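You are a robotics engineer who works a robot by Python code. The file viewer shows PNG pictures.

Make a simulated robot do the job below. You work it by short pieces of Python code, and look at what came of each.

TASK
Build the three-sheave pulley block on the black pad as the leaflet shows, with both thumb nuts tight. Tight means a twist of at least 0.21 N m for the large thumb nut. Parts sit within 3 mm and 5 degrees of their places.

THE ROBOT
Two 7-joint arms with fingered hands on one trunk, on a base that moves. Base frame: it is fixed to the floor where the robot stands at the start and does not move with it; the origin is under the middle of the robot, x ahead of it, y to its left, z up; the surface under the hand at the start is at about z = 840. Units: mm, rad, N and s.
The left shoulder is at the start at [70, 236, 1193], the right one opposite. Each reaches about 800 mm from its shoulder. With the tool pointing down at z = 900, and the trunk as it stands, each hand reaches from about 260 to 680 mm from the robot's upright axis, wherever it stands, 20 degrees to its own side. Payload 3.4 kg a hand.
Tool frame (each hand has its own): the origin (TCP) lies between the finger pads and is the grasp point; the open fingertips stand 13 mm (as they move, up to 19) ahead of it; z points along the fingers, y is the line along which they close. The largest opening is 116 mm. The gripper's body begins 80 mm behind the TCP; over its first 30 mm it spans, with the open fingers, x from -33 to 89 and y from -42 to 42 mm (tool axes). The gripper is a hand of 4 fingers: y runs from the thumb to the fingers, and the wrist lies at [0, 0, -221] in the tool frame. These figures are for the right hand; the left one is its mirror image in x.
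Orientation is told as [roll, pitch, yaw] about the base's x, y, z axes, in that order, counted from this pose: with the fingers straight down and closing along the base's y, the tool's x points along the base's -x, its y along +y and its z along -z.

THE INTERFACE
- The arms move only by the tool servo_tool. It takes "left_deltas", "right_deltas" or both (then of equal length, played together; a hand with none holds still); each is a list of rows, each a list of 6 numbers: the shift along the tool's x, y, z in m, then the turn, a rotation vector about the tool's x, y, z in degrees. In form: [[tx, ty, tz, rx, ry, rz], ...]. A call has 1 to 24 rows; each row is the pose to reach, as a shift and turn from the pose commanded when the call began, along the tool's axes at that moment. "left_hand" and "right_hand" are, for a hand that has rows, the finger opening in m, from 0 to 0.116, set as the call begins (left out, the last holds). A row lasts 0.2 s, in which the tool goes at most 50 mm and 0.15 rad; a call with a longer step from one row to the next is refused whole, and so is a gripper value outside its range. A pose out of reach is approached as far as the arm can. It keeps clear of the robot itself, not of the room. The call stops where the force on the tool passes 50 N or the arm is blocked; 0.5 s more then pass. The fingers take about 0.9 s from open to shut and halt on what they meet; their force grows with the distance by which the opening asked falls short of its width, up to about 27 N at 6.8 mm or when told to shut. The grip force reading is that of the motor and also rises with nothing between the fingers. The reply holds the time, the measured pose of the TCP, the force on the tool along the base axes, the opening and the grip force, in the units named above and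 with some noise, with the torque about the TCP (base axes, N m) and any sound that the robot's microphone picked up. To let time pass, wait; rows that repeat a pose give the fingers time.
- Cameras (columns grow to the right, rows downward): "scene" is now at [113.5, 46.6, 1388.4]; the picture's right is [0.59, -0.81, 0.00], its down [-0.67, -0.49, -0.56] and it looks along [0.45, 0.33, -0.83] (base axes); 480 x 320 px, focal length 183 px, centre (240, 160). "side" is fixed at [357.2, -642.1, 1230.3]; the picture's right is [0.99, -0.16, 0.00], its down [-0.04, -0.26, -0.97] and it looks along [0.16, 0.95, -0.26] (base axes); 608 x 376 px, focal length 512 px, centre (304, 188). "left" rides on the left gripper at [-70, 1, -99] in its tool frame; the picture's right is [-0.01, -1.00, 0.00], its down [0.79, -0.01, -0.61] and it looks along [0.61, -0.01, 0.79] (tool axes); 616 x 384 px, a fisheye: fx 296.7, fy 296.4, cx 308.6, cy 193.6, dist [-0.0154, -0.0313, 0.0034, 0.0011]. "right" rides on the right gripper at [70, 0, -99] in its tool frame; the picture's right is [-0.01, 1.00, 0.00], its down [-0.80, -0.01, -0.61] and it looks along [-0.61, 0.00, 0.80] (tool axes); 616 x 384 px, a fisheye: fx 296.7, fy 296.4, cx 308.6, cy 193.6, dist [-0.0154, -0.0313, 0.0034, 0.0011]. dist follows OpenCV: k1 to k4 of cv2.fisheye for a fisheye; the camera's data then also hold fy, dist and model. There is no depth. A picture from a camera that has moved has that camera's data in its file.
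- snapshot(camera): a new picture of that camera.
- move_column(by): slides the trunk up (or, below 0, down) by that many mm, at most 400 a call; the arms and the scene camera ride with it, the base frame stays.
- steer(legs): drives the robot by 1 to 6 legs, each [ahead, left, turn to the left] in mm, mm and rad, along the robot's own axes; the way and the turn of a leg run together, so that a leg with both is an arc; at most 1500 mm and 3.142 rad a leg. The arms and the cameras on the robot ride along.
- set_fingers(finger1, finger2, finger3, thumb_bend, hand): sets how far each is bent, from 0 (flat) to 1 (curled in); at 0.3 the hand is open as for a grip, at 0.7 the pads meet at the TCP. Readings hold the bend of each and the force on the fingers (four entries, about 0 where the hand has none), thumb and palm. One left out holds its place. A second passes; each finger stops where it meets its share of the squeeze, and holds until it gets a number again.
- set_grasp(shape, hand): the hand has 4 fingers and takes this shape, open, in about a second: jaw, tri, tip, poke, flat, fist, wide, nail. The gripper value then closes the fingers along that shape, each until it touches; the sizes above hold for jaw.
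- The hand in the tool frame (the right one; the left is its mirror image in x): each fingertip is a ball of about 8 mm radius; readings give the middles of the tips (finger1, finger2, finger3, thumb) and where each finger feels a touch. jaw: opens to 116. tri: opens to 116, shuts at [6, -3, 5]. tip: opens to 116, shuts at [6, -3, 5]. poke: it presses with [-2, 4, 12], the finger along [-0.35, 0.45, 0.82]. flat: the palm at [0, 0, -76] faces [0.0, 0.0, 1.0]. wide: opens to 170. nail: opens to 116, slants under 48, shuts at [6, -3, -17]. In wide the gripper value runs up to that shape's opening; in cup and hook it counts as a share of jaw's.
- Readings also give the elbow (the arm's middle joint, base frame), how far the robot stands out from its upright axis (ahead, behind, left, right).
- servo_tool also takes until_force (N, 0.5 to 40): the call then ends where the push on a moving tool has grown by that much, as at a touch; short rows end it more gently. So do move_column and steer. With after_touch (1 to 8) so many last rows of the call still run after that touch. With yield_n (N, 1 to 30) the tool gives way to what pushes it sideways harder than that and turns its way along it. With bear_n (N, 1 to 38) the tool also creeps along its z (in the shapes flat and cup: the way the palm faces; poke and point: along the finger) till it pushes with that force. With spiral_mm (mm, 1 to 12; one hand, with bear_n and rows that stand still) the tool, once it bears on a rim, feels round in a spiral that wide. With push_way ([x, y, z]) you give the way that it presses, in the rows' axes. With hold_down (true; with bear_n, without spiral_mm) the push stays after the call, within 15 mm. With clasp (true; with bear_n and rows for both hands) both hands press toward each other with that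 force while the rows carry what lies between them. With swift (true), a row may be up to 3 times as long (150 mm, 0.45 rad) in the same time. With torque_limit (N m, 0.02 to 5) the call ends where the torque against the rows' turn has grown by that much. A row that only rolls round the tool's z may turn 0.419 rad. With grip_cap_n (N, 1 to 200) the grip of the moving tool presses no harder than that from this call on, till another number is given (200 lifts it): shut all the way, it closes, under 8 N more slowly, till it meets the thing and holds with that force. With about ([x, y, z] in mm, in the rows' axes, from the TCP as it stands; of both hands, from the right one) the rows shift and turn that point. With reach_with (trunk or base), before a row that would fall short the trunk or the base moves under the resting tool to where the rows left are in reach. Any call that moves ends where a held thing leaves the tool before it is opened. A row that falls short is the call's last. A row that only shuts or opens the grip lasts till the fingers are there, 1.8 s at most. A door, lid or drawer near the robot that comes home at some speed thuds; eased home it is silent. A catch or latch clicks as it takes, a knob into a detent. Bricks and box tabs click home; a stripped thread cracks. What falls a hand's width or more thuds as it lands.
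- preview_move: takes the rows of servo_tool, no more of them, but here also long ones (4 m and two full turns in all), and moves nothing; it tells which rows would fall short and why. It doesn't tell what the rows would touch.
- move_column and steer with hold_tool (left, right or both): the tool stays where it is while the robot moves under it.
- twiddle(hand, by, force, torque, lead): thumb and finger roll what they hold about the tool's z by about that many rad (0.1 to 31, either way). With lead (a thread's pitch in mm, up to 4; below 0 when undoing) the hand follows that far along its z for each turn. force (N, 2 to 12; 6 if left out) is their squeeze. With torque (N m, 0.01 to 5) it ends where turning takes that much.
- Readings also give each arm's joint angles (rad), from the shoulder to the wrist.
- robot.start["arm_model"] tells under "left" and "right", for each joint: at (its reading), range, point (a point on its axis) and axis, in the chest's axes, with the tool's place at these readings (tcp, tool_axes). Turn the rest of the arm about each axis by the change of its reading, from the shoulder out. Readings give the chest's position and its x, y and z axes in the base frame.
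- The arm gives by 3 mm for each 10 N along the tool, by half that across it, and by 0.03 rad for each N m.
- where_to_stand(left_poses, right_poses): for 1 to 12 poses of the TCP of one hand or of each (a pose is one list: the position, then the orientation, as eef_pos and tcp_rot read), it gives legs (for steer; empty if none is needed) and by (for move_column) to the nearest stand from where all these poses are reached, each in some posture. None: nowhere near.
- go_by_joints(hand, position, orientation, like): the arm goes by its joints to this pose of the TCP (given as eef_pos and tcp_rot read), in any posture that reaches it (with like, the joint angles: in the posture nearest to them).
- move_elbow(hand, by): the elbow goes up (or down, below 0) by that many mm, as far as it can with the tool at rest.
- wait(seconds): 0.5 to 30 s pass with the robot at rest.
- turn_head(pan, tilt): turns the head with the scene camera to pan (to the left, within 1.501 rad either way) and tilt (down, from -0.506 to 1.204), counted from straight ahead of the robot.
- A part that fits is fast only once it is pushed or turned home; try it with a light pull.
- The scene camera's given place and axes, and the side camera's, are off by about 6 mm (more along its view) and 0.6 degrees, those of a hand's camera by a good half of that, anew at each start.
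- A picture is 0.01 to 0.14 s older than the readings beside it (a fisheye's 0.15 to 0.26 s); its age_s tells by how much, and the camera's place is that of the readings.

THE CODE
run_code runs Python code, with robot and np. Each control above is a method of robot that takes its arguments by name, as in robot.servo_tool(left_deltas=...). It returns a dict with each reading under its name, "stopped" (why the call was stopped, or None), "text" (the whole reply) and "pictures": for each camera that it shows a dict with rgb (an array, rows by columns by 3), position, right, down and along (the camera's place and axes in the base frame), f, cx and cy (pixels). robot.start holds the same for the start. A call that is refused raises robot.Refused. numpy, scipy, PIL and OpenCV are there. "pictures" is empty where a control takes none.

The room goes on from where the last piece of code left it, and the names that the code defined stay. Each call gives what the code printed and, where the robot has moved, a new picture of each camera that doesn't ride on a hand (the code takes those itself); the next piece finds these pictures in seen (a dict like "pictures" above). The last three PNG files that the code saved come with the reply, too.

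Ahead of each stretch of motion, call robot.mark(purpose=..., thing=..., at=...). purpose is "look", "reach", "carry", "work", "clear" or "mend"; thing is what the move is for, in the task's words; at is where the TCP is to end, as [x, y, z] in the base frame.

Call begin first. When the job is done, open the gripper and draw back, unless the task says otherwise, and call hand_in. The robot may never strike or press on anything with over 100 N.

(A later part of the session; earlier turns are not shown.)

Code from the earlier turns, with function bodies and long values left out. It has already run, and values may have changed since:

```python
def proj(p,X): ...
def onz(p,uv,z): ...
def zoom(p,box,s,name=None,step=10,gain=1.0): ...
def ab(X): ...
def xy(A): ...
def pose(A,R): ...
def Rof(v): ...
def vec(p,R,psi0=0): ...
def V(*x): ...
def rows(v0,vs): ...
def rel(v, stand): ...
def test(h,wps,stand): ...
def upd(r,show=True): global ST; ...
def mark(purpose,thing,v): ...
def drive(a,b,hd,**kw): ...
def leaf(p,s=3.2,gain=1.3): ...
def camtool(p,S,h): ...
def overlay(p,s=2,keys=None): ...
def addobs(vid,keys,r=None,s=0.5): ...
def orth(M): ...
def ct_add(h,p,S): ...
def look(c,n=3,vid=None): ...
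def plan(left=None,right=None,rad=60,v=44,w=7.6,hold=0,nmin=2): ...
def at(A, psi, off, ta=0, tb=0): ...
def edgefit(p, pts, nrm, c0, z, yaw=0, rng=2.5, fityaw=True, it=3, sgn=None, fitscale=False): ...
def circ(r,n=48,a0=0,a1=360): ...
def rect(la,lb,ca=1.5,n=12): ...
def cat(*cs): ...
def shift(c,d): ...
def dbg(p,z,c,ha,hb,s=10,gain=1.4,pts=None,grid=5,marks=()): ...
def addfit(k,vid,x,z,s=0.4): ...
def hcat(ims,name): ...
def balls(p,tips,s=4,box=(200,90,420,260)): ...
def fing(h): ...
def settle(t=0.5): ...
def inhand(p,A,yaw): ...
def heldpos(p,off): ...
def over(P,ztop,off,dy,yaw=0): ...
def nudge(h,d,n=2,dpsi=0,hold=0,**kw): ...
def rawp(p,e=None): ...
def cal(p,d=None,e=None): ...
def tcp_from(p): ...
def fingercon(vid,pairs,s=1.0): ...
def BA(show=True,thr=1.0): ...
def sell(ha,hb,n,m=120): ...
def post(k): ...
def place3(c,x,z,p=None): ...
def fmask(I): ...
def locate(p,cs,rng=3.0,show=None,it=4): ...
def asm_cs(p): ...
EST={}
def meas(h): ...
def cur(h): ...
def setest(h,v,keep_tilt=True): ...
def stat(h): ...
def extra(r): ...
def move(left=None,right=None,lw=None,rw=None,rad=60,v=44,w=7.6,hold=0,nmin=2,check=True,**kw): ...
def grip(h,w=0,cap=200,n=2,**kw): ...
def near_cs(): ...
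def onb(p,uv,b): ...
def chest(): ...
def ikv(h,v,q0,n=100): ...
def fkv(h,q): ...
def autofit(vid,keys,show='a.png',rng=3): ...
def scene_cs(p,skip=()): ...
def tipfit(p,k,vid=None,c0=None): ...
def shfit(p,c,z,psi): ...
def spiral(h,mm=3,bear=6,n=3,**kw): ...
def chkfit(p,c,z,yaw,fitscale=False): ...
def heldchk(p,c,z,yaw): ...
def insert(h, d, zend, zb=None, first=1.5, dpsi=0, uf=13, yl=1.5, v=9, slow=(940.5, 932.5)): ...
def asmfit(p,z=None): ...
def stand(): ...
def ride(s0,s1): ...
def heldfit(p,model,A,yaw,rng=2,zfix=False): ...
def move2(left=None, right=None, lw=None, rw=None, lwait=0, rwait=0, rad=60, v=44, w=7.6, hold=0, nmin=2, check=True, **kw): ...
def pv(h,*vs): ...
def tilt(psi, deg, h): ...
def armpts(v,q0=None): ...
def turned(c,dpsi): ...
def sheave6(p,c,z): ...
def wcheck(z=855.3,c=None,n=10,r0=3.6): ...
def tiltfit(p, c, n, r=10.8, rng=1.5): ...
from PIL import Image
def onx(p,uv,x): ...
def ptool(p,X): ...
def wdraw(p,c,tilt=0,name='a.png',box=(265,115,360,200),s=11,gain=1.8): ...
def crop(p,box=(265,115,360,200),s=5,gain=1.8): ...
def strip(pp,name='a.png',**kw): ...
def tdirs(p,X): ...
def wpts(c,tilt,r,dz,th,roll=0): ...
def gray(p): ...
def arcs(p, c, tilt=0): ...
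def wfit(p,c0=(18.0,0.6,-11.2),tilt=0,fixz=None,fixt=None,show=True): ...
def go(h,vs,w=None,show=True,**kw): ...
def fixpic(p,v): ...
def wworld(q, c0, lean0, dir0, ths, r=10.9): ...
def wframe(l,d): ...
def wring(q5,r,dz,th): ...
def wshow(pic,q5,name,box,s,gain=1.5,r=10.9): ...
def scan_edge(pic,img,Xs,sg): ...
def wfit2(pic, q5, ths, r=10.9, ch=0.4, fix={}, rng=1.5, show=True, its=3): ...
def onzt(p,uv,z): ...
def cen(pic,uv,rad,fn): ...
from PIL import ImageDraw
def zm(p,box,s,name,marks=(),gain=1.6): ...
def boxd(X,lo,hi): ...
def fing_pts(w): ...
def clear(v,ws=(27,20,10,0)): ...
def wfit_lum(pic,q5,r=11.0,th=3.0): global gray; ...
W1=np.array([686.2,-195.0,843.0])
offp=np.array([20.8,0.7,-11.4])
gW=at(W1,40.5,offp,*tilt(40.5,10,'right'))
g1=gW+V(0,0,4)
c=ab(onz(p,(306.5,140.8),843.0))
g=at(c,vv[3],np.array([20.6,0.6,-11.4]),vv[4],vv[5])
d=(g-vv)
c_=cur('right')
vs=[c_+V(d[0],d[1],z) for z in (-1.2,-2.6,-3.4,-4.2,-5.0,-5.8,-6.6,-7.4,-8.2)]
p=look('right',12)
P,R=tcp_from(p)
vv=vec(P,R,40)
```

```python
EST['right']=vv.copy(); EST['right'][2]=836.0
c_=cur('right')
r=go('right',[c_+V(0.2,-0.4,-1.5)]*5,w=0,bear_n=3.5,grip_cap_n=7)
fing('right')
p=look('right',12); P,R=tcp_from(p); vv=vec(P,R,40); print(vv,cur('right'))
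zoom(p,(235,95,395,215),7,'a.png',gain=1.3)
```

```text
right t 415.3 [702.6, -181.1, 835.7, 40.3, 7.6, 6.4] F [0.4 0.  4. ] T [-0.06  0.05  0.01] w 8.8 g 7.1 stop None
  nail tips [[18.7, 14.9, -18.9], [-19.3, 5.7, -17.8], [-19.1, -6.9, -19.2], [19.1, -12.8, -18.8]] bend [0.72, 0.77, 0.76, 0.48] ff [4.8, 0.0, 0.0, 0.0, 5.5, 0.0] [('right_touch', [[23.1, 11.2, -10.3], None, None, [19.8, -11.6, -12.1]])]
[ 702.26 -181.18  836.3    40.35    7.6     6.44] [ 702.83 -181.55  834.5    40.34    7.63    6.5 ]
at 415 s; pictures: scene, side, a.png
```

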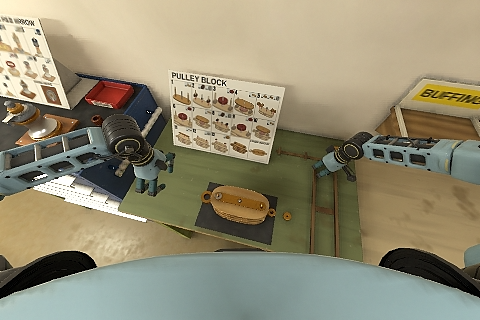

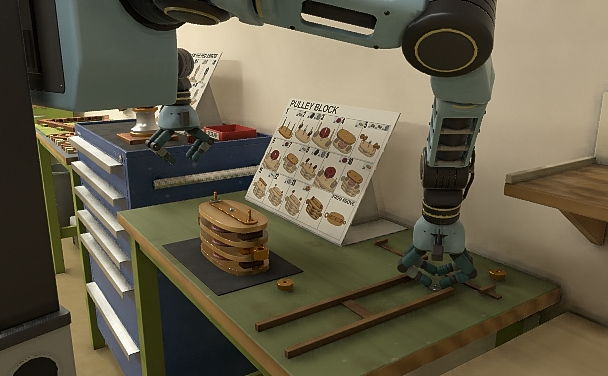

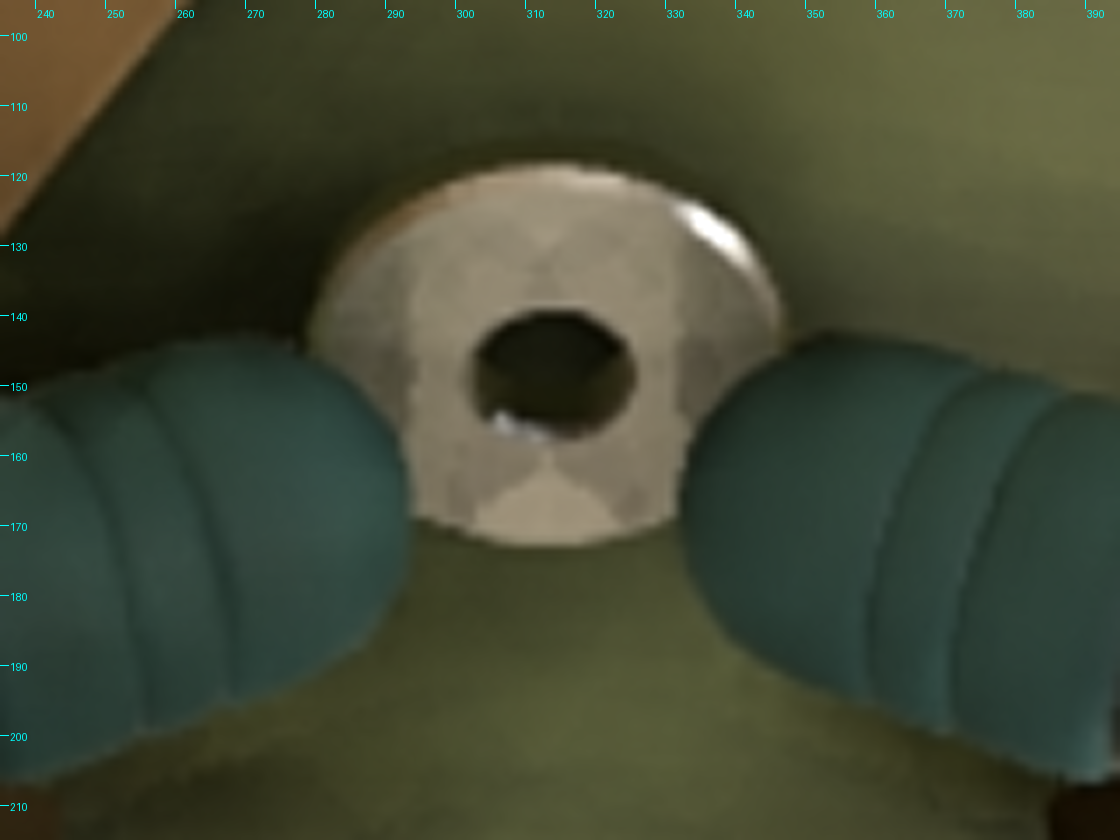

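```python
p_pin=p
offw=np.array([22.0,0.9,-11.8])
c_=cur('right'); Wn=ab(xy(vv[:3])+Rof(vv)@offw); print(Wn)
D=np.array([640,-144.7])-Wn[:2]
vs=[c_+V(*(D*s),z) for s,z in ((0,8),(0.1,17),(0.55,19),(1,17))]
mark('carry','washer',vs[-1])
r=go('right',vs,w=0)
fing('right')
pA=look('right',12)
if not r['stopped']:
    r=robot.wait(seconds=1.2); upd(r,False); stat('right'); fing('right')
pB=look('right',12)
strip([p_pin,pA,pB],s=5,box=(265,105,360,190),gain=1.3)
```

```text
[ 683.6  -195.85  844.12]
right t 416.8 [660.3, -131.8, 852.1, 40.2, 7.7, 6.5] F [ 0.1 -0.2  0. ] T [-0.01  0.03  0.03] w 7.1 g 3.4 stop None
  nail tips [[18.9, 12.5, -18.3], [-19.3, 5.7, -17.8], [-17.9, -6.0, -17.8], [19.0, -13.7, -17.8]] bend [0.72, 0.76, 0.76, 0.48] ff [1.6, 0.0, 0.1, 0.0, 1.7, 0.0] [('right_touch', [[22.6, 9.9, -9.4], None, None, [20.6, -10.6, -8.8]])]
right t 417.9 [660.6, -131.7, 852.1, 40.3, 7.7, 6.5] F [ 0.1 -0.2  0. ] T [0.04 0.01 0.04] w 7.1 g 2.9 stop None
  nail tips [[18.9, 12.5, -18.3], [-19.3, 5.7, -17.8], [-17.9, -6.0, -17.8], [19.0, -13.7, -17.8]] bend [0.72, 0.76, 0.76, 0.48] ff [1.6, 0.1, 0.1, 0.1, 1.6, 0.0] [('right_touch', [[22.8, 9.2, -10.8], None, None, [20.1, -9.6, -9.3]])]
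at 418 s; pictures: scene, side, a.png
```

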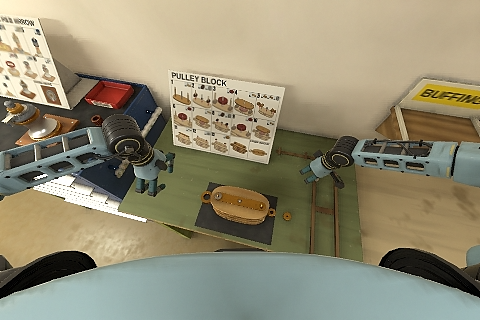

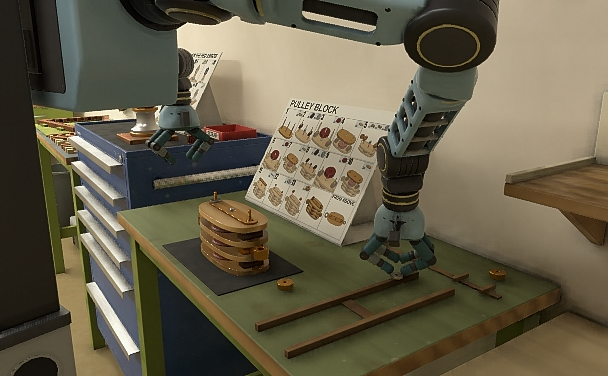

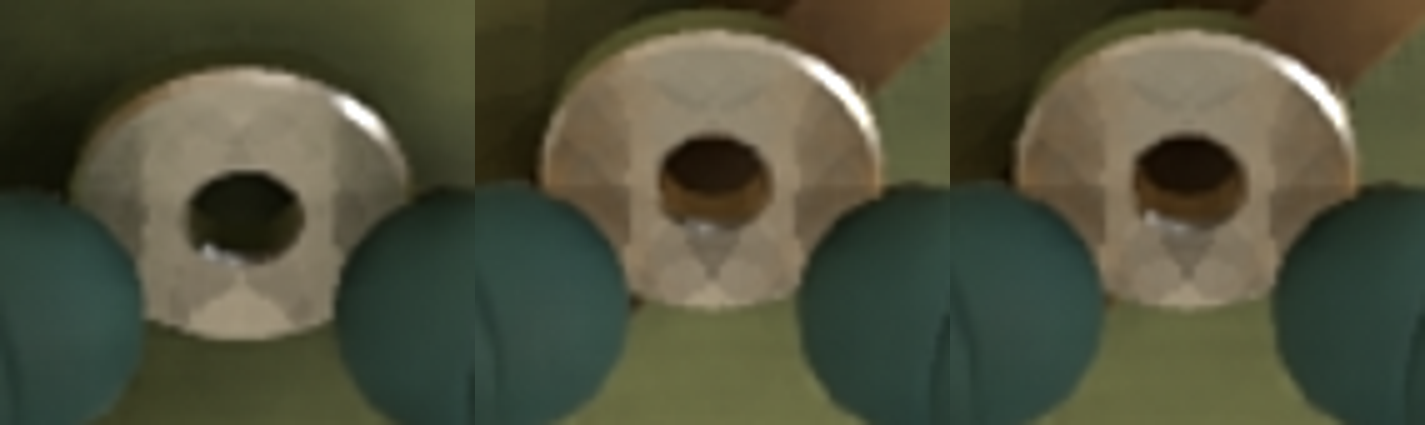

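```python
import cv2
def drift(pa,pb,box=(282,110,342,143)):
    A=gray(pa).mean(2).astype('float32'); B=gray(pb).mean(2).astype('float32')
    m=np.zeros(A.shape,'uint8'); m[box[1]:box[3],box[0]:box[2]]=1; m[135:153,298:328]=1
    Wm=np.eye(2,3,dtype='float32')
    cc,Wm=cv2.findTransformECC(A[100:175,270:355],B[100:175,270:355],Wm,cv2.MOTION_TRANSLATION,(3,100,1e-6),m[100:175,270:355],3)
    return round(cc,4),Wm[:,2].round(2)
print(drift(pA,pB))
def holec(pic,c0,rad=13):
    g=gray(pic).mean(2); y,x=np.mgrid[0:g.shape[0],0:g.shape[1]]
    m=((x-c0[0])**2+((y-c0[1])*1.15)**2)<rad**2
    ring=(((x-c0[0])**2+((y-c0[1])*1.15)**2)<(rad+2)**2)&~m
    hi=np.median(g[ring]); w=np.clip((hi*0.85-g)/(hi*0.25),0,1)*m
    return (w*x).sum()/w.sum(),(w*y).sum()/w.sum(),w.sum()
print(holec(p_pin,(314,148.5)),holec(pA,(313,141.5)),holec(pB,(313,141.5)))
zoom(pB,(255,85,375,195),9,'a.png',gain=1.4)
sd=look('side',12); u=proj(sd,xy((640,-144.7,857)))
zoom(sd,(int(u[0])-30,int(u[1])-30,int(u[0])+30,int(u[1])+20),16,'b.png',gain=1.5)
```

```text
(0.9962, array([-0.04, -0.04], dtype=float32))
(np.float64(313.5549268307505), np.float64(147.80001049665043), np.float64(350.2009673518742)) (np.float64(312.3781483236858), np.float64(141.09360029898644), np.float64(362.05082134031113)) (np.float64(312.4577390324267), np.float64(140.86559972277095), np.float64(354.3063772048846))
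at 418 s; pictures: a.png, b.png
```

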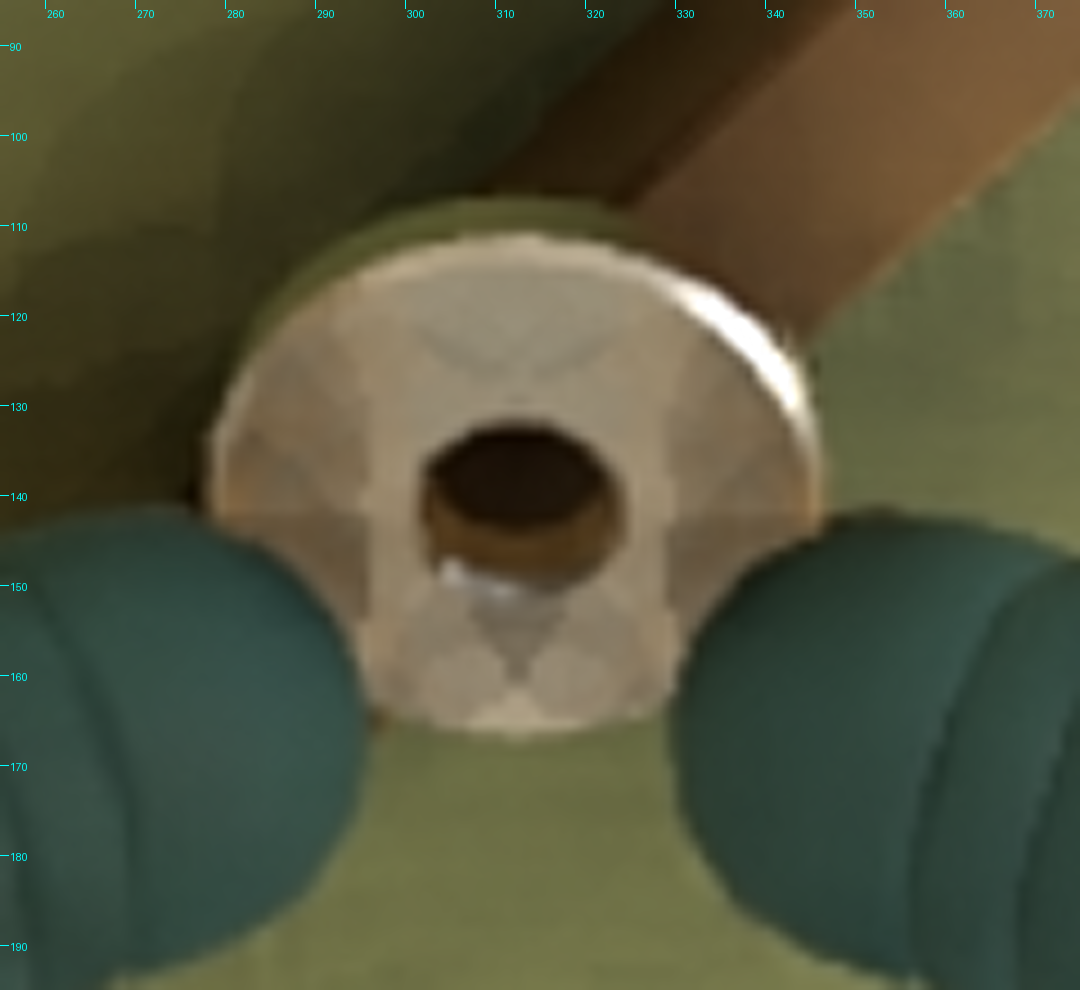

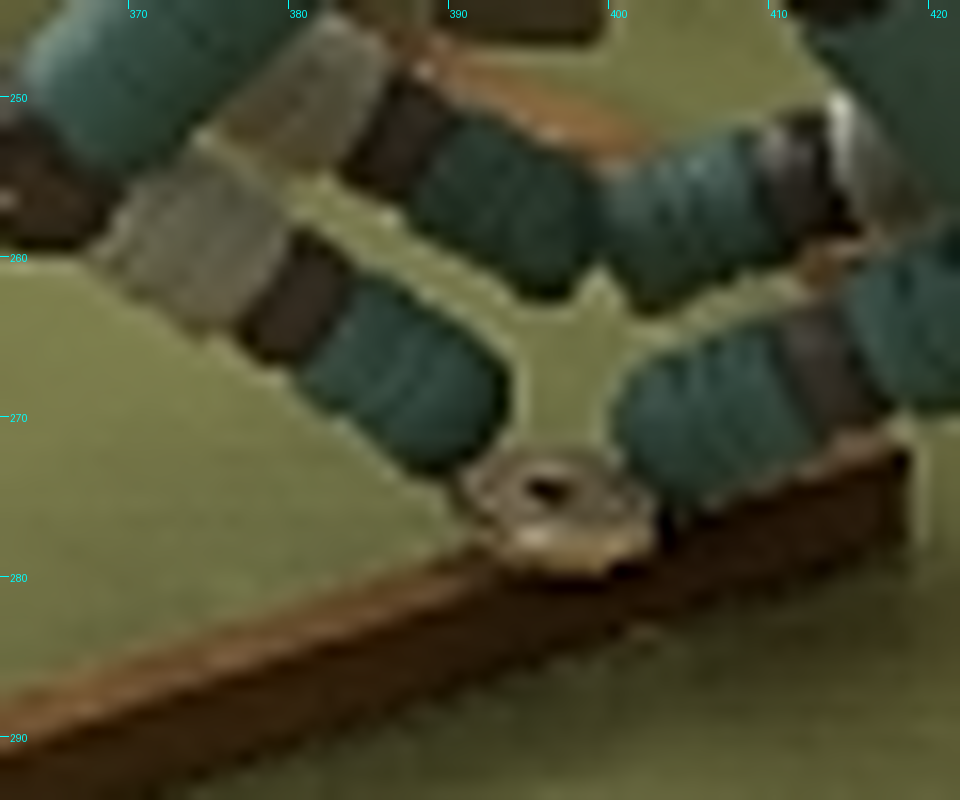

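```python
offw=onzt(pB,(312.6,141.3),-11.6); print(offw)
P,R=tcp_from(pB); vv=vec(P,R,40); print(vv,cur('right'))
e=cur('right'); e[:3]=vv[:3]; EST['right']=e
SR=post('R'); SR=np.array([SR[0],SR[1]]); print(SR)
psi=40.3; dirv=np.array([np.cos(np.radians(psi)),np.sin(np.radians(psi))])
def wpose(s,h,tl,T,cr=0):
    # s,h: bottom centre of the washer from the tip; tl: hand tilt (washer level at 10)
    al=np.radians(tl-10); Bc=np.array([*(T[:2]+dirv*s+cr*np.array([-dirv[1],dirv[0]])),T[2]+h])
    top=Bc+3.8*np.array([*(-np.sin(al)*dirv),np.cos(al)])
    return at(top,psi,offw,*tilt(psi,tl,'right'))
T=np.array([SR[0],SR[1],957.4])
hov=wpose(-12,9.5,23,T); print(hov)
w1_=at((595,-95,905),psi,offw,*tilt(psi,14,'right')); w2_=at((500,-15,972),psi,offw,*tilt(psi,21,'right'))
pv('right',w1_,w2_,hov)
mark('carry','washer',hov)
move2(right=[w1_,w2_,hov],v=38,rad=50,grip_cap_n=3.3)
fing('right')
p=look('right',12)
vv=locate(p,asm_cs(p)+scene_cs(p,skip=('w1','w2'))); print(vv,cur('right'))
pf=fixpic(p,vv)
zoom(p,(245,55,385,195),7,'a.png',gain=1.3)
zoom(look('side',10),(225,185,275,235),18,'b.png',gain=1.5)
```

```text
[ 25.06   0.83 -11.6 ]
[ 660.76 -131.36  852.21   40.25    7.59    6.56] [ 659.22 -130.4   851.5    40.34    7.63    6.5 ]
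[460.78  43.1 ]
[472.56  52.01 969.72  40.3   17.54  14.88]
[[473.0, 52.0, 970.0, 40.0, 18.0, 15.0]] every row is in reach
right fingertips at the last pose, as now bent (base frame): [[384.0, 228.0, 977.0], [405.0, 257.0, 992.0], [417.0, 251.0, 992.0], [407.0, 217.0, 977.0]]
right t 421.1 [472.9, 52.7, 968.2, 40.5, 17.5, 15.1] F [-0.1 -0.  -1. ] T [0.02 0.   0.  ] w 6.5 g 2.4 stop None
  nail tips [[19.6, 13.3, -16.9], [-19.3, 5.7, -17.8], [-17.9, -6.0, -17.8], [18.9, -11.0, -17.9]] bend [0.72, 0.76, 0.76, 0.48] ff [1.4, 0.0, 0.1, 0.1, 1.4, 0.0] [('right_touch', [[19.8, 10.5, -9.7], None, None, [19.9, -8.8, -9.9]])]
  locate: e [-0.84  1.72  0.44  0.   -0.02  0.  ] inliers 44 / 85
[472.17  55.05 968.22  40.52  17.56  15.16] [472.65  52.17 969.33  40.3   17.54  14.88]
at 421 s; pictures: scene, side, a.png, b.png
```

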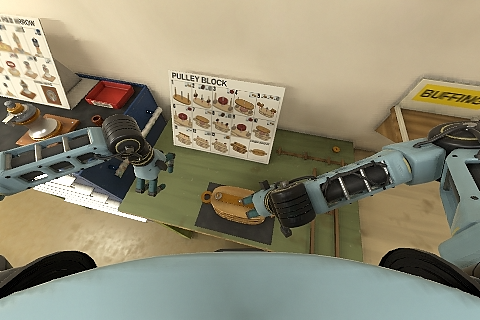

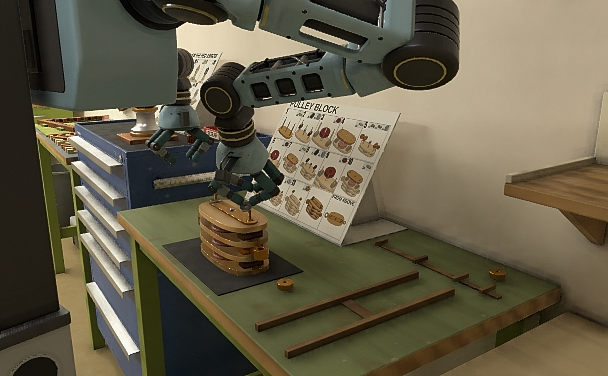

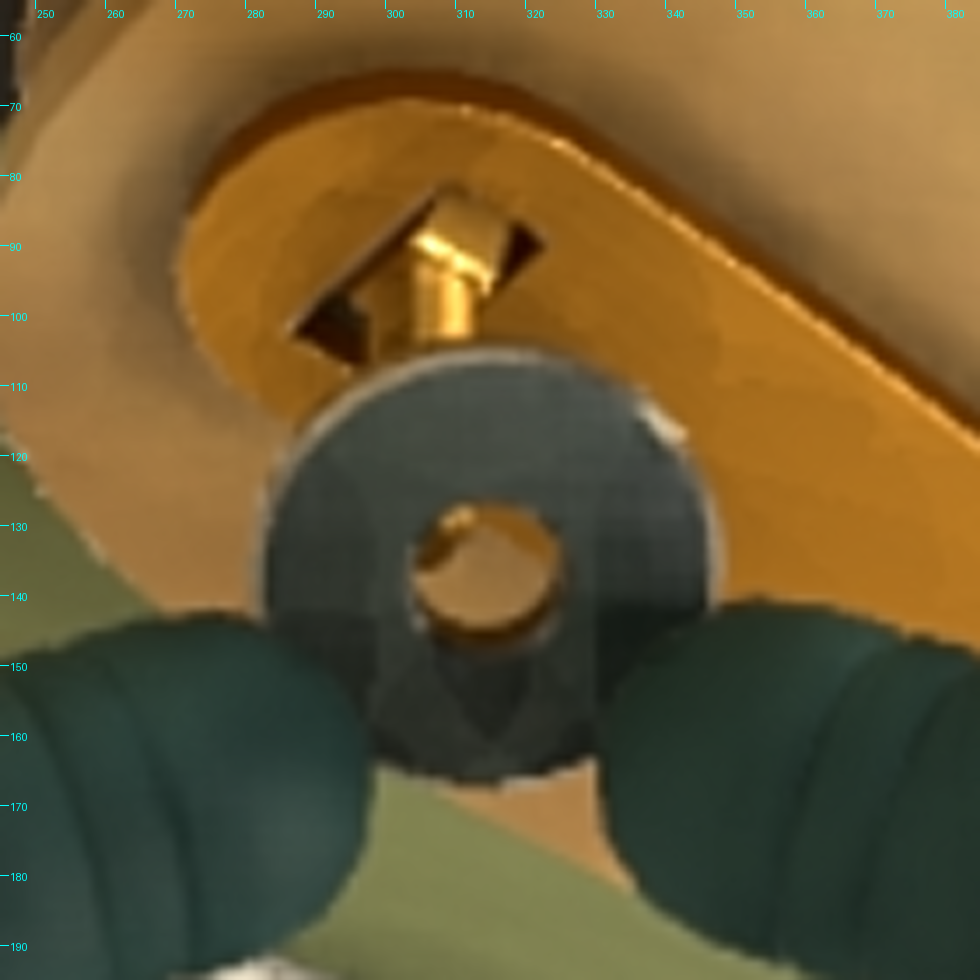

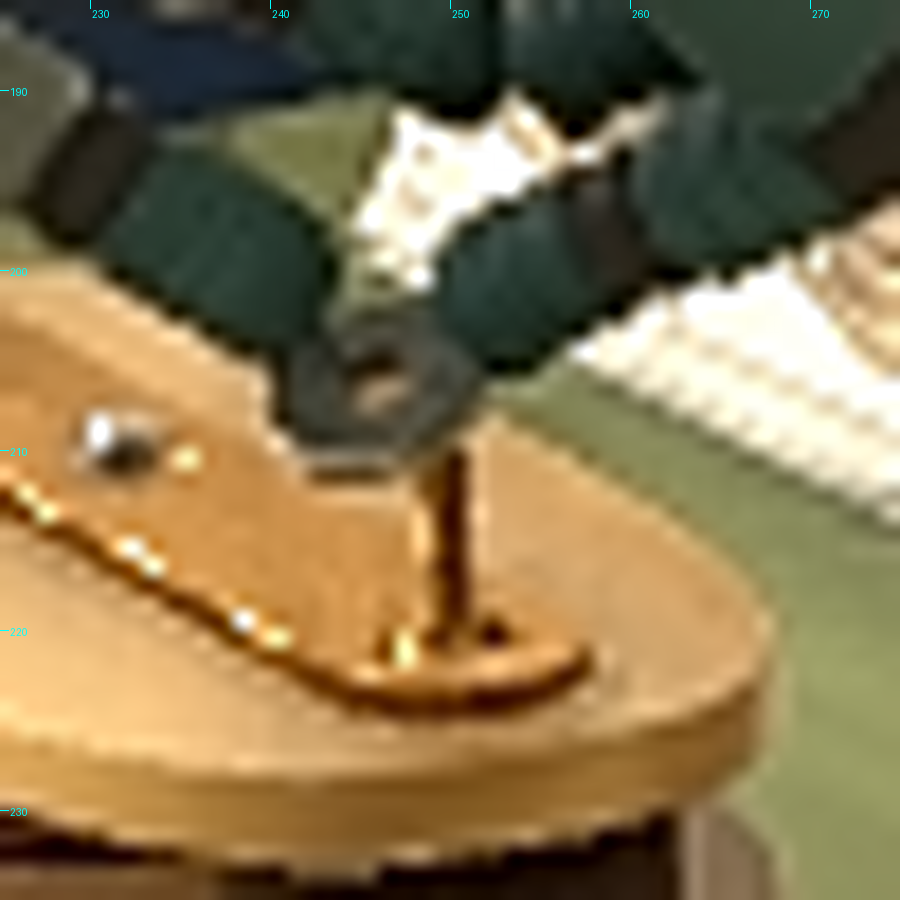

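```python
zm(p,(292,80,337,160),12,'a.png',[tuple(proj(pf,xy(T))),tuple(proj(pf,xy((T[0],T[1],937))))],gain=1.4)
print(proj(pf,xy(T)),proj(pf,xy((T[0],T[1],937))))
def wdraw2(p,c,tilt,name,box,s,gain=1.6,r=11.2,rh=3.4,t=3.8):
    im=crop(p,box,s,gain); d=ImageDraw.Draw(im)
    for rr,dz,col in ((r,0.6,'red'),(rh+0.45,0,'red'),(r,t-0.6,'yellow'),(rh,t-0.4,'yellow'),(rh,0.4,'cyan')):
        for u,w in tdirs(p,wpts(c,tilt,rr,dz,np.arange(0,360,10))):
            x=(u+0.5-box[0])*s;y=(w+0.5-box[1])*s
            d.ellipse((x-1.5,y-1.5,x+1.5,y+1.5),fill=col)
    im.save(name)
cw_=onzt(p,(314.2,137.2),-11.7); print(cw_)
wdraw2(p,cw_,8,'b.png',(272,95,357,175),12,gain=1.8)
```

```text
[310.46 138.34] [310.04 102.42]
[ 27.37  -0.49 -11.7 ]
at 421 s; pictures: a.png, b.png
```

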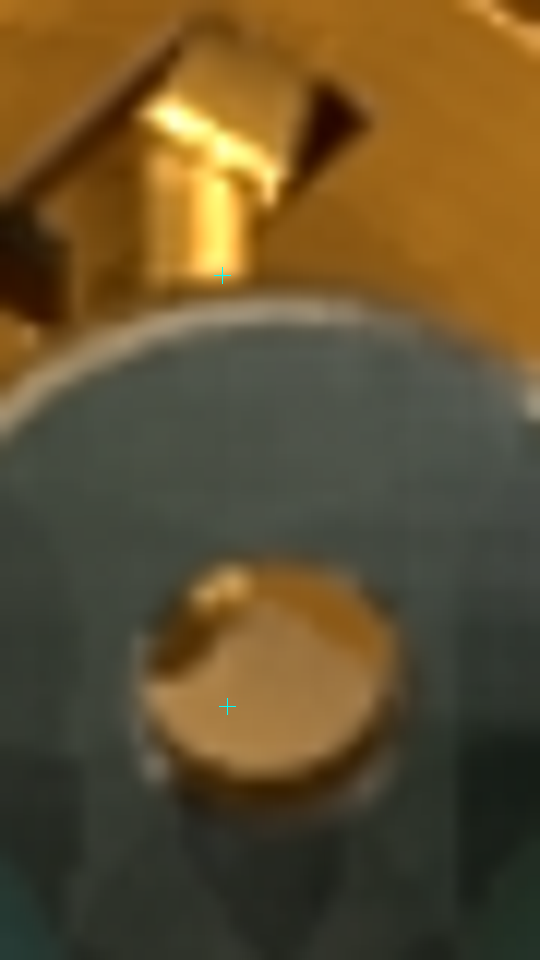

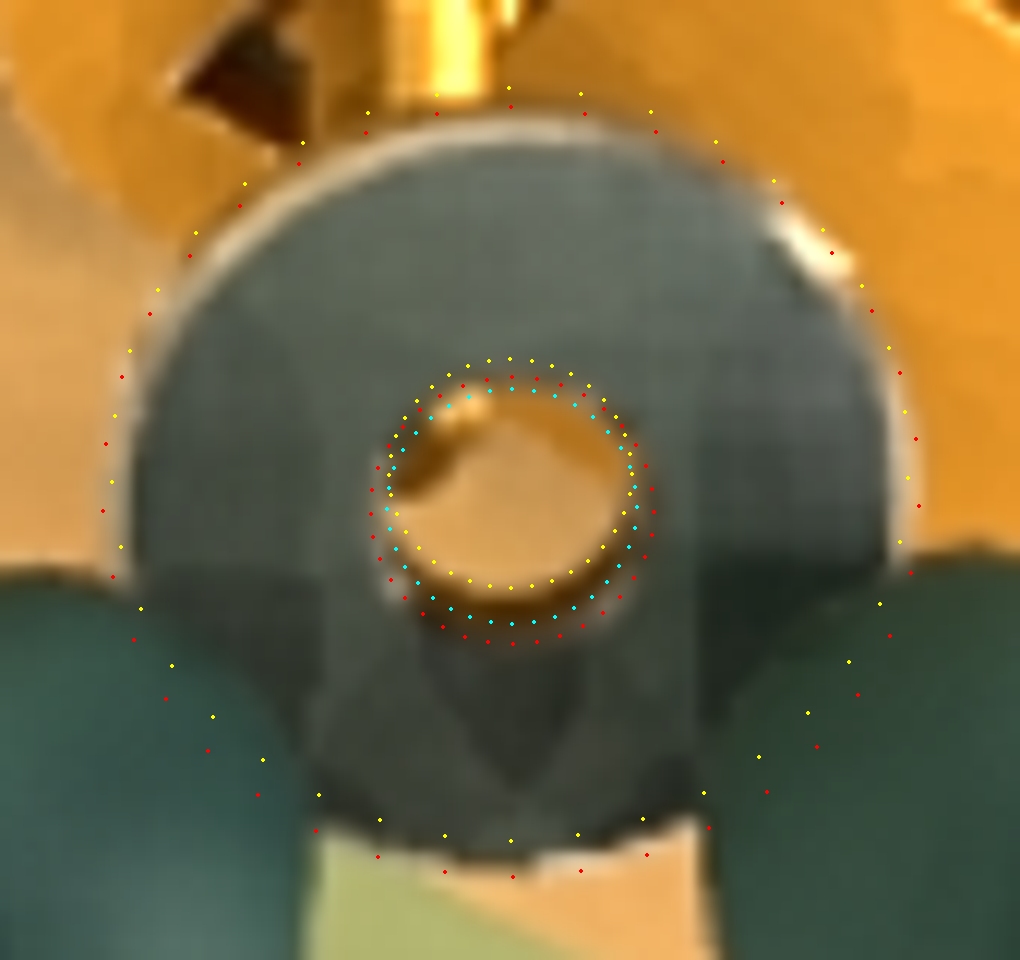

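```python
offw=np.array([27.3,-0.5,-11.7]); TIN=7.0
T=ab(onz(pf,(304.7,133.1),957.4)); print(T)
T1=T.copy(); ray1=(ab(np.array(pf['position'])),T.copy())
psi=vv[3]; dirv=np.array([np.cos(np.radians(psi)),np.sin(np.radians(psi))])
def wpose(s,h,tl,T,cr=0):
    al=np.radians(tl+TIN); Bc=np.array([*(T[:2]+dirv*s+cr*np.array([-dirv[1],dirv[0]])),T[2]+h])
    top=Bc+3.8*np.array([*(-np.sin(al)*dirv),np.cos(al)])
    return at(top,psi,offw,*tilt(psi,tl,'right'))
def wstate(v,T):
    Rv=Rof(v); t=np.radians(TIN); n=np.array([-np.sin(t),0,np.cos(t)])
    Bc=ab(xy(v[:3])+Rv@(offw+3.8*n)); d=Bc-T
    return d[:2]@dirv,d[2],d[:2]@np.array([-dirv[1],dirv[0]])
s_,h_,c_r=wstate(vv,T); print('now s,h,cross',s_,h_,c_r)
EST['right']=vv.copy()
vs=[wpose(s_+(-2.6-s_)*k,h_+(4.0-h_)*k2,23.2+(7-23.2)*k,T,c_r*(1-k)) for k,k2 in ((0.2,0.05),(0.5,0.3),(0.8,0.65),(1,1))]
print(np.round(vs,1))
mark('carry','washer',vs[-1])
r=go('right',vs)
fing('right')
p=look('right',12)
vv=locate(p,asm_cs(p)+scene_cs(p,skip=('w1','w2'))); print(vv,cur('right'))
pf=fixpic(p,vv)
zm(p,(272,75,357,175),10,'a.png',[tuple(proj(pf,xy(T))),tuple(proj(pf,xy((T[0],T[1],937))))],gain=1.5)
zoom(look('side',10),(225,185,275,235),18,'b.png',gain=1.5)
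```

```text
[459.81  39.45 957.4 ]
now s,h,cross -8.258682731904107 7.536220538331577 3.3221100788326856
[[473.6  55.4 966.5  40.5  15.2  13. ]
 [475.5  55.7 963.2  40.5  11.5   9.8]
 [477.4  56.  959.6  40.5   7.8   6.7]
 [478.5  56.1 956.8  40.5   5.3   4.5]]
right t 422.4 [478.4, 53.7, 956.1, 40.5, 5.4, 4.5] F [-0.9 -0.  -0.3] T [ 0.03 -0.    0.02] w 6.4 g 3.3 stop None
  nail tips [[18.5, 11.8, -17.7], [-19.3, 5.7, -17.8], [-17.9, -6.0, -17.8], [18.9, -12.5, -18.4]] bend [0.73, 0.76, 0.76, 0.48] ff [1.5, 0.1, 0.1, 0.0, 1.5, 0.1] [('right_touch', [[20.9, 10.2, -10.0], None, None, [20.8, -10.3, -10.2]])]
  locate: e [-0.22  0.8   1.06 -0.01 -0.05 -0.01] inliers 57 / 90
[477.76  54.96 956.13  40.52   5.44   4.51] [478.49  56.07 956.8   40.52   5.32   4.55]
at 422 s; pictures: scene, side, a.png, b.png
```

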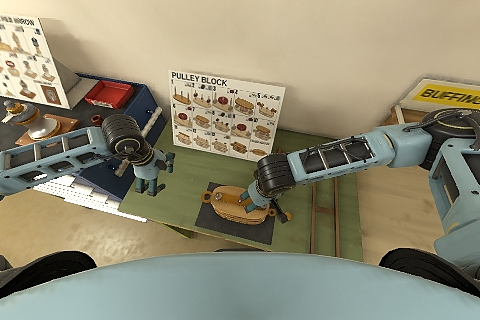

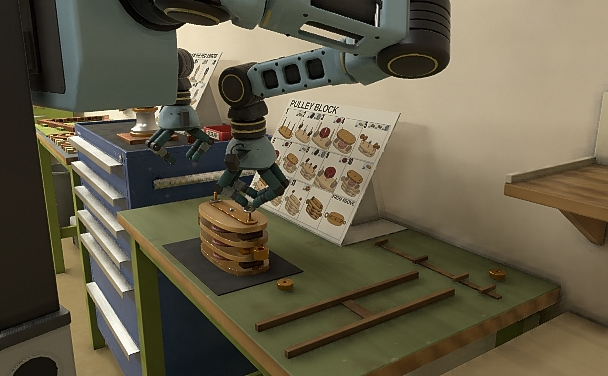

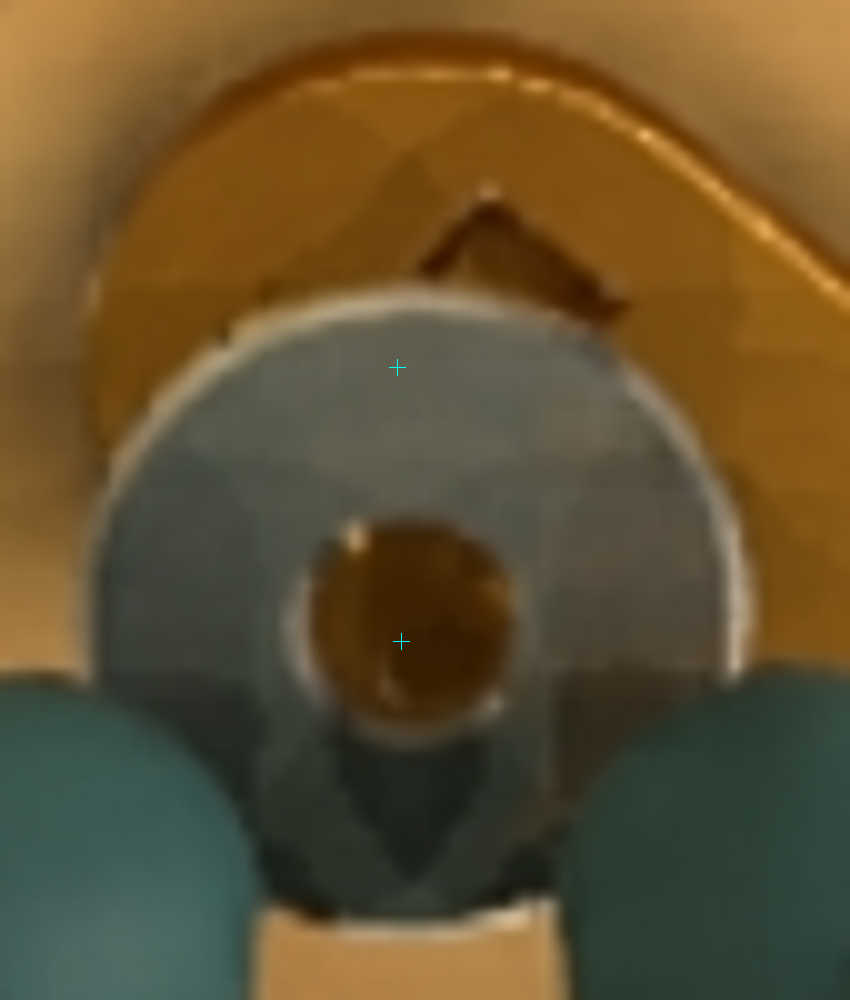

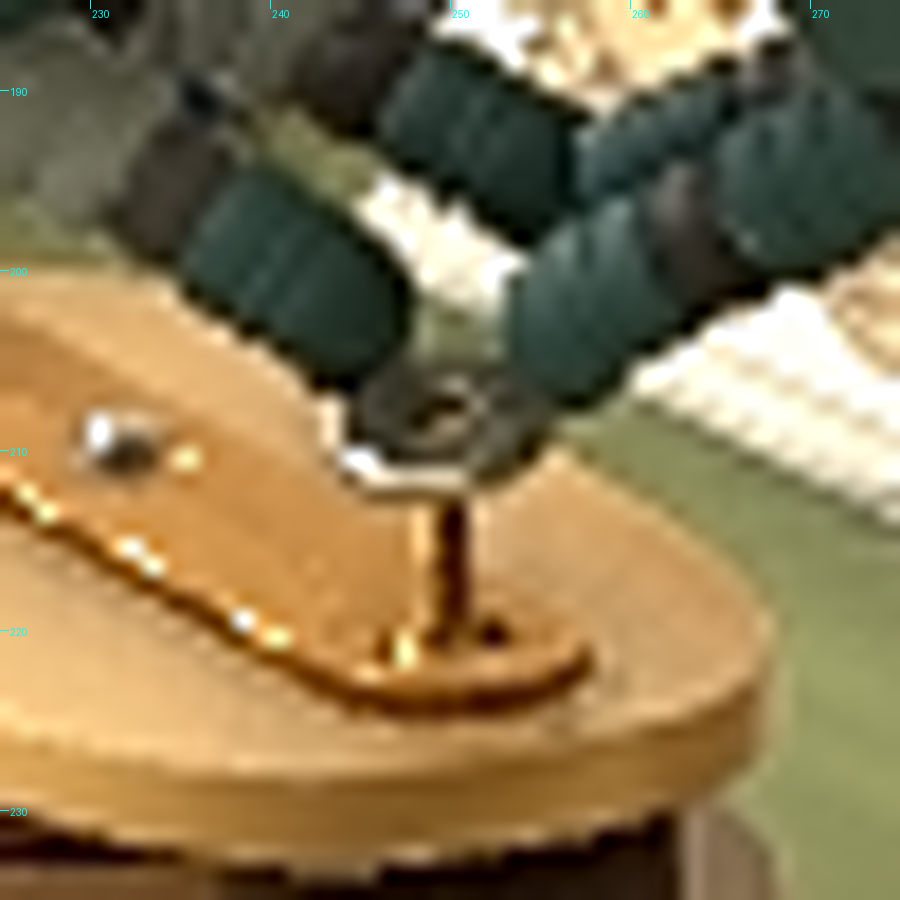

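```python
p=look('right',30); pf=fixpic(p,vv)
im=gray(p); box=(299,122,327,152)
sub=im[box[1]:box[3],box[0]:box[2]]
o=np.clip((sub-np.array([25,10,0]))*np.array([4.0,5.5,4.0]),0,255).astype('uint8')
I=Image.fromarray(o).resize((28*30,30*30),Image.BICUBIC); d=ImageDraw.Draw(I)
for u in range(300,327,5): d.text(((u+0.5-box[0])*30,0),str(u),fill='cyan')
for w in range(125,152,5): d.text((0,(w+0.5-box[1])*30),str(w),fill='cyan')
I.save('a.png')
np.set_printoptions(linewidth=200)
print(np.arange(302,324)); 
for w in range(126,149): print(w,im[w,302:324,0].round().astype(int))
cw_=onzt(p,(312.8,137.4),-11.3); print(cw_)
wdraw2(p,cw_,12,'b.png',(272,95,357,175),12,gain=1.8)
```

```text
[302 303 304 305 306 307 308 309 310 311 312 313 314 315 316 317 318 319 320 321 322 323]
126 [55 55 55 56 57 63 61 59 59 57 55 54 57 57 58 58 58 57 57 57 56 55]
127 [54 54 55 60 72 88 73 54 51 48 46 47 48 48 50 54 60 60 59 57 56 55]
128 [ 54  53  52  60  82 110  83  51  43  42  41  41  41  42  44  49  56  60  59  57  57  56]
129 [ 54  50  43  47  70 107  82  50  45  44  43  43  43  46  47  46  43  46  52  57  58  56]
130 [54 48 44 46 55 69 60 48 45 44 43 44 45 48 50 48 43 43 47 53 59 58]
131 [56 48 46 47 51 55 51 46 45 43 42 43 45 47 49 48 43 42 45 50 59 61]
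132 [64 52 48 49 51 52 48 44 43 42 42 42 44 46 47 46 44 45 49 55 60 65]
133 [77 60 52 51 52 51 47 43 42 42 42 42 43 44 44 44 45 49 58 67 65 70]
134 [77 55 49 51 52 51 46 42 42 42 42 42 42 43 43 43 45 48 55 64 70 73]
135 [78 54 50 52 53 51 47 43 42 42 42 41 41 42 42 43 44 47 51 57 64 71]
136 [79 54 50 53 54 51 47 43 42 42 41 41 41 40 39 40 44 45 47 50 55 64]
137 [79 54 51 54 54 51 46 43 43 41 40 40 40 37 37 38 42 43 45 46 48 57]
138 [80 55 50 53 54 52 47 44 44 41 39 37 36 35 35 36 37 38 41 44 49 57]
139 [83 60 53 53 55 53 48 45 45 40 37 37 37 36 36 36 36 36 37 40 48 56]
140 [87 65 55 52 53 53 50 47 47 40 37 37 37 36 37 37 36 36 37 40 48 55]
141 [88 69 55 50 50 52 51 50 51 40 37 37 37 36 36 36 36 36 39 43 50 55]
142 [80 73 57 47 47 51 50 50 55 42 37 36 37 37 36 37 36 38 40 44 51 53]
143 [64 67 58 49 46 48 47 51 64 51 41 37 37 37 38 39 39 40 46 53 51 50]
144 [51 60 55 49 45 46 46 49 58 54 46 39 40 40 41 42 41 46 57 68 56 48]
145 [42 50 48 45 41 44 45 45 45 51 48 43 43 44 44 44 43 52 67 78 59 48]
146 [40 40 41 38 35 44 47 46 43 44 43 42 42 43 45 47 49 56 60 59 47 43]
147 [39 37 35 32 30 40 48 52 51 50 49 49 49 48 48 47 44 46 46 43 41 39]
148 [37 35 31 27 25 32 40 45 48 49 50 49 48 45 42 39 34 33 34 35 36 36]
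[ 26.36   0.9  -11.3 ]
at 422 s; pictures: a.png, b.png
```

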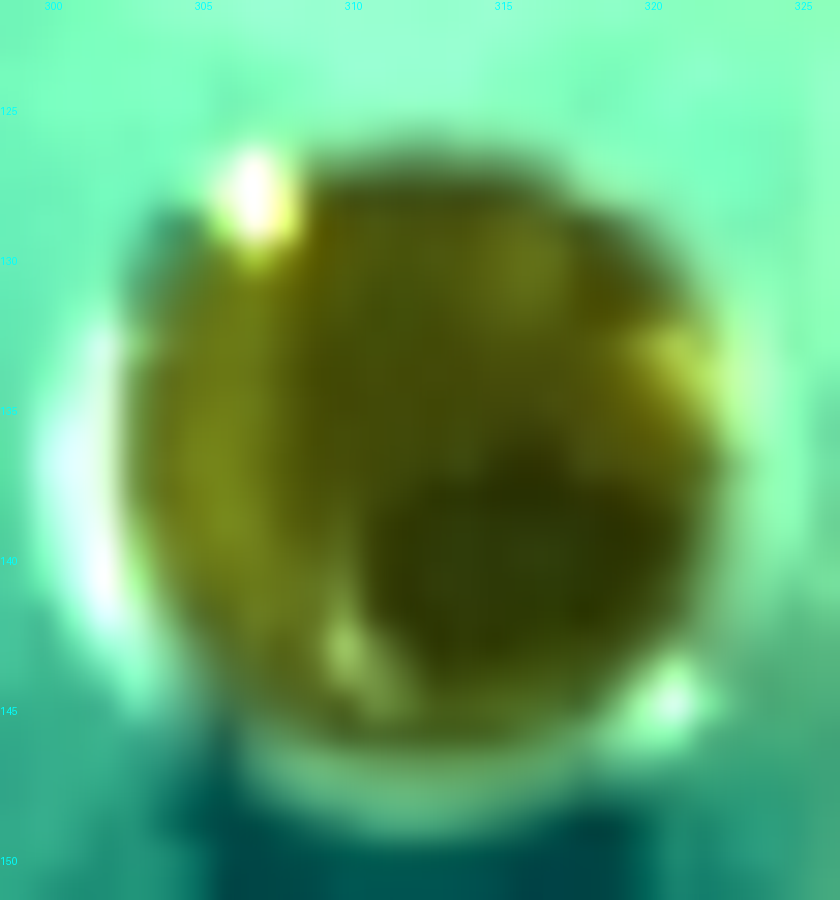

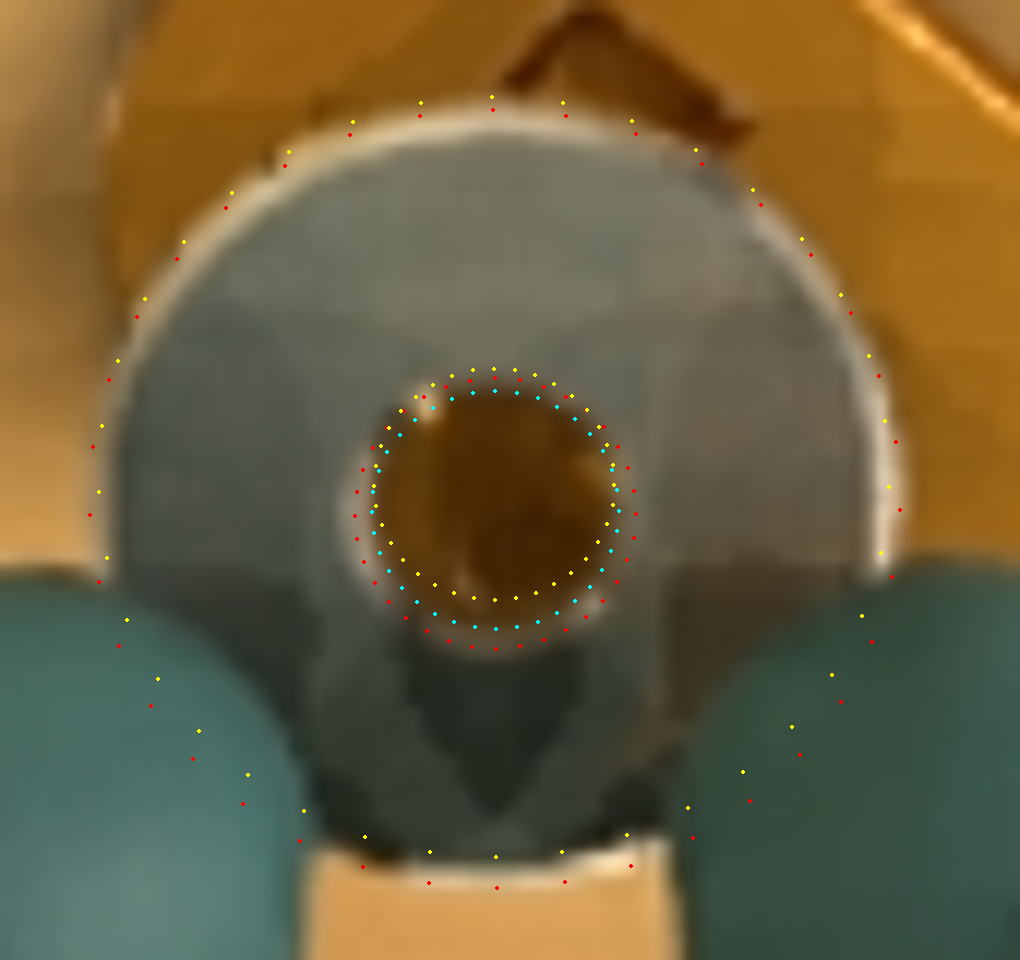

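```python
sd2=look('side',30)
A=crop(sd,(238,198,262,226),30,1.6); Bq=crop(sd2,(238,198,262,226),30,1.6)
o=Image.new('RGB',(A.width*2,A.height)); o.paste(A,(0,0)); o.paste(Bq,(A.width,0)); d=ImageDraw.Draw(o)
for w in range(200,226,2): d.text((0,(w+0.5-198)*30-5),str(w),fill='cyan'); d.line((A.width-15,(w+0.5-198)*30,A.width+15,(w+0.5-198)*30),fill='cyan')
for k in (0,1):
    for u in range(240,262,4): d.text((k*A.width+(u+0.5-238)*30-8,0),str(u),fill='cyan')
o.save('a.png')
offw=onzt(p,(312.8,137.0),-11.3); TIN=12.0
T=ab(onz(pf,(316.3,141.3),957.4)); print(T,offw)
print('s,h,cross',wstate(vv,T))
top=ab(xy(vv[:3])+Rof(vv)@offw)
print('side px tip',proj(sd2,xy(T)),'top',proj(sd2,xy(top)), 'per mm z',proj(sd2,xy(top+[0,0,1]))-proj(sd2,xy(top)))
```

```text
[460.03  42.75 957.4 ] [ 26.51   0.9  -11.3 ]
s,h,cross (np.float64(-5.041208311451702), np.float64(3.0894470419415256), np.float64(-1.3212146481335114))
side px tip [247.17 209.4 ] top [246.45 206.87] per mm z [-0.02 -0.54]
at 422 s; pictures: a.png
```

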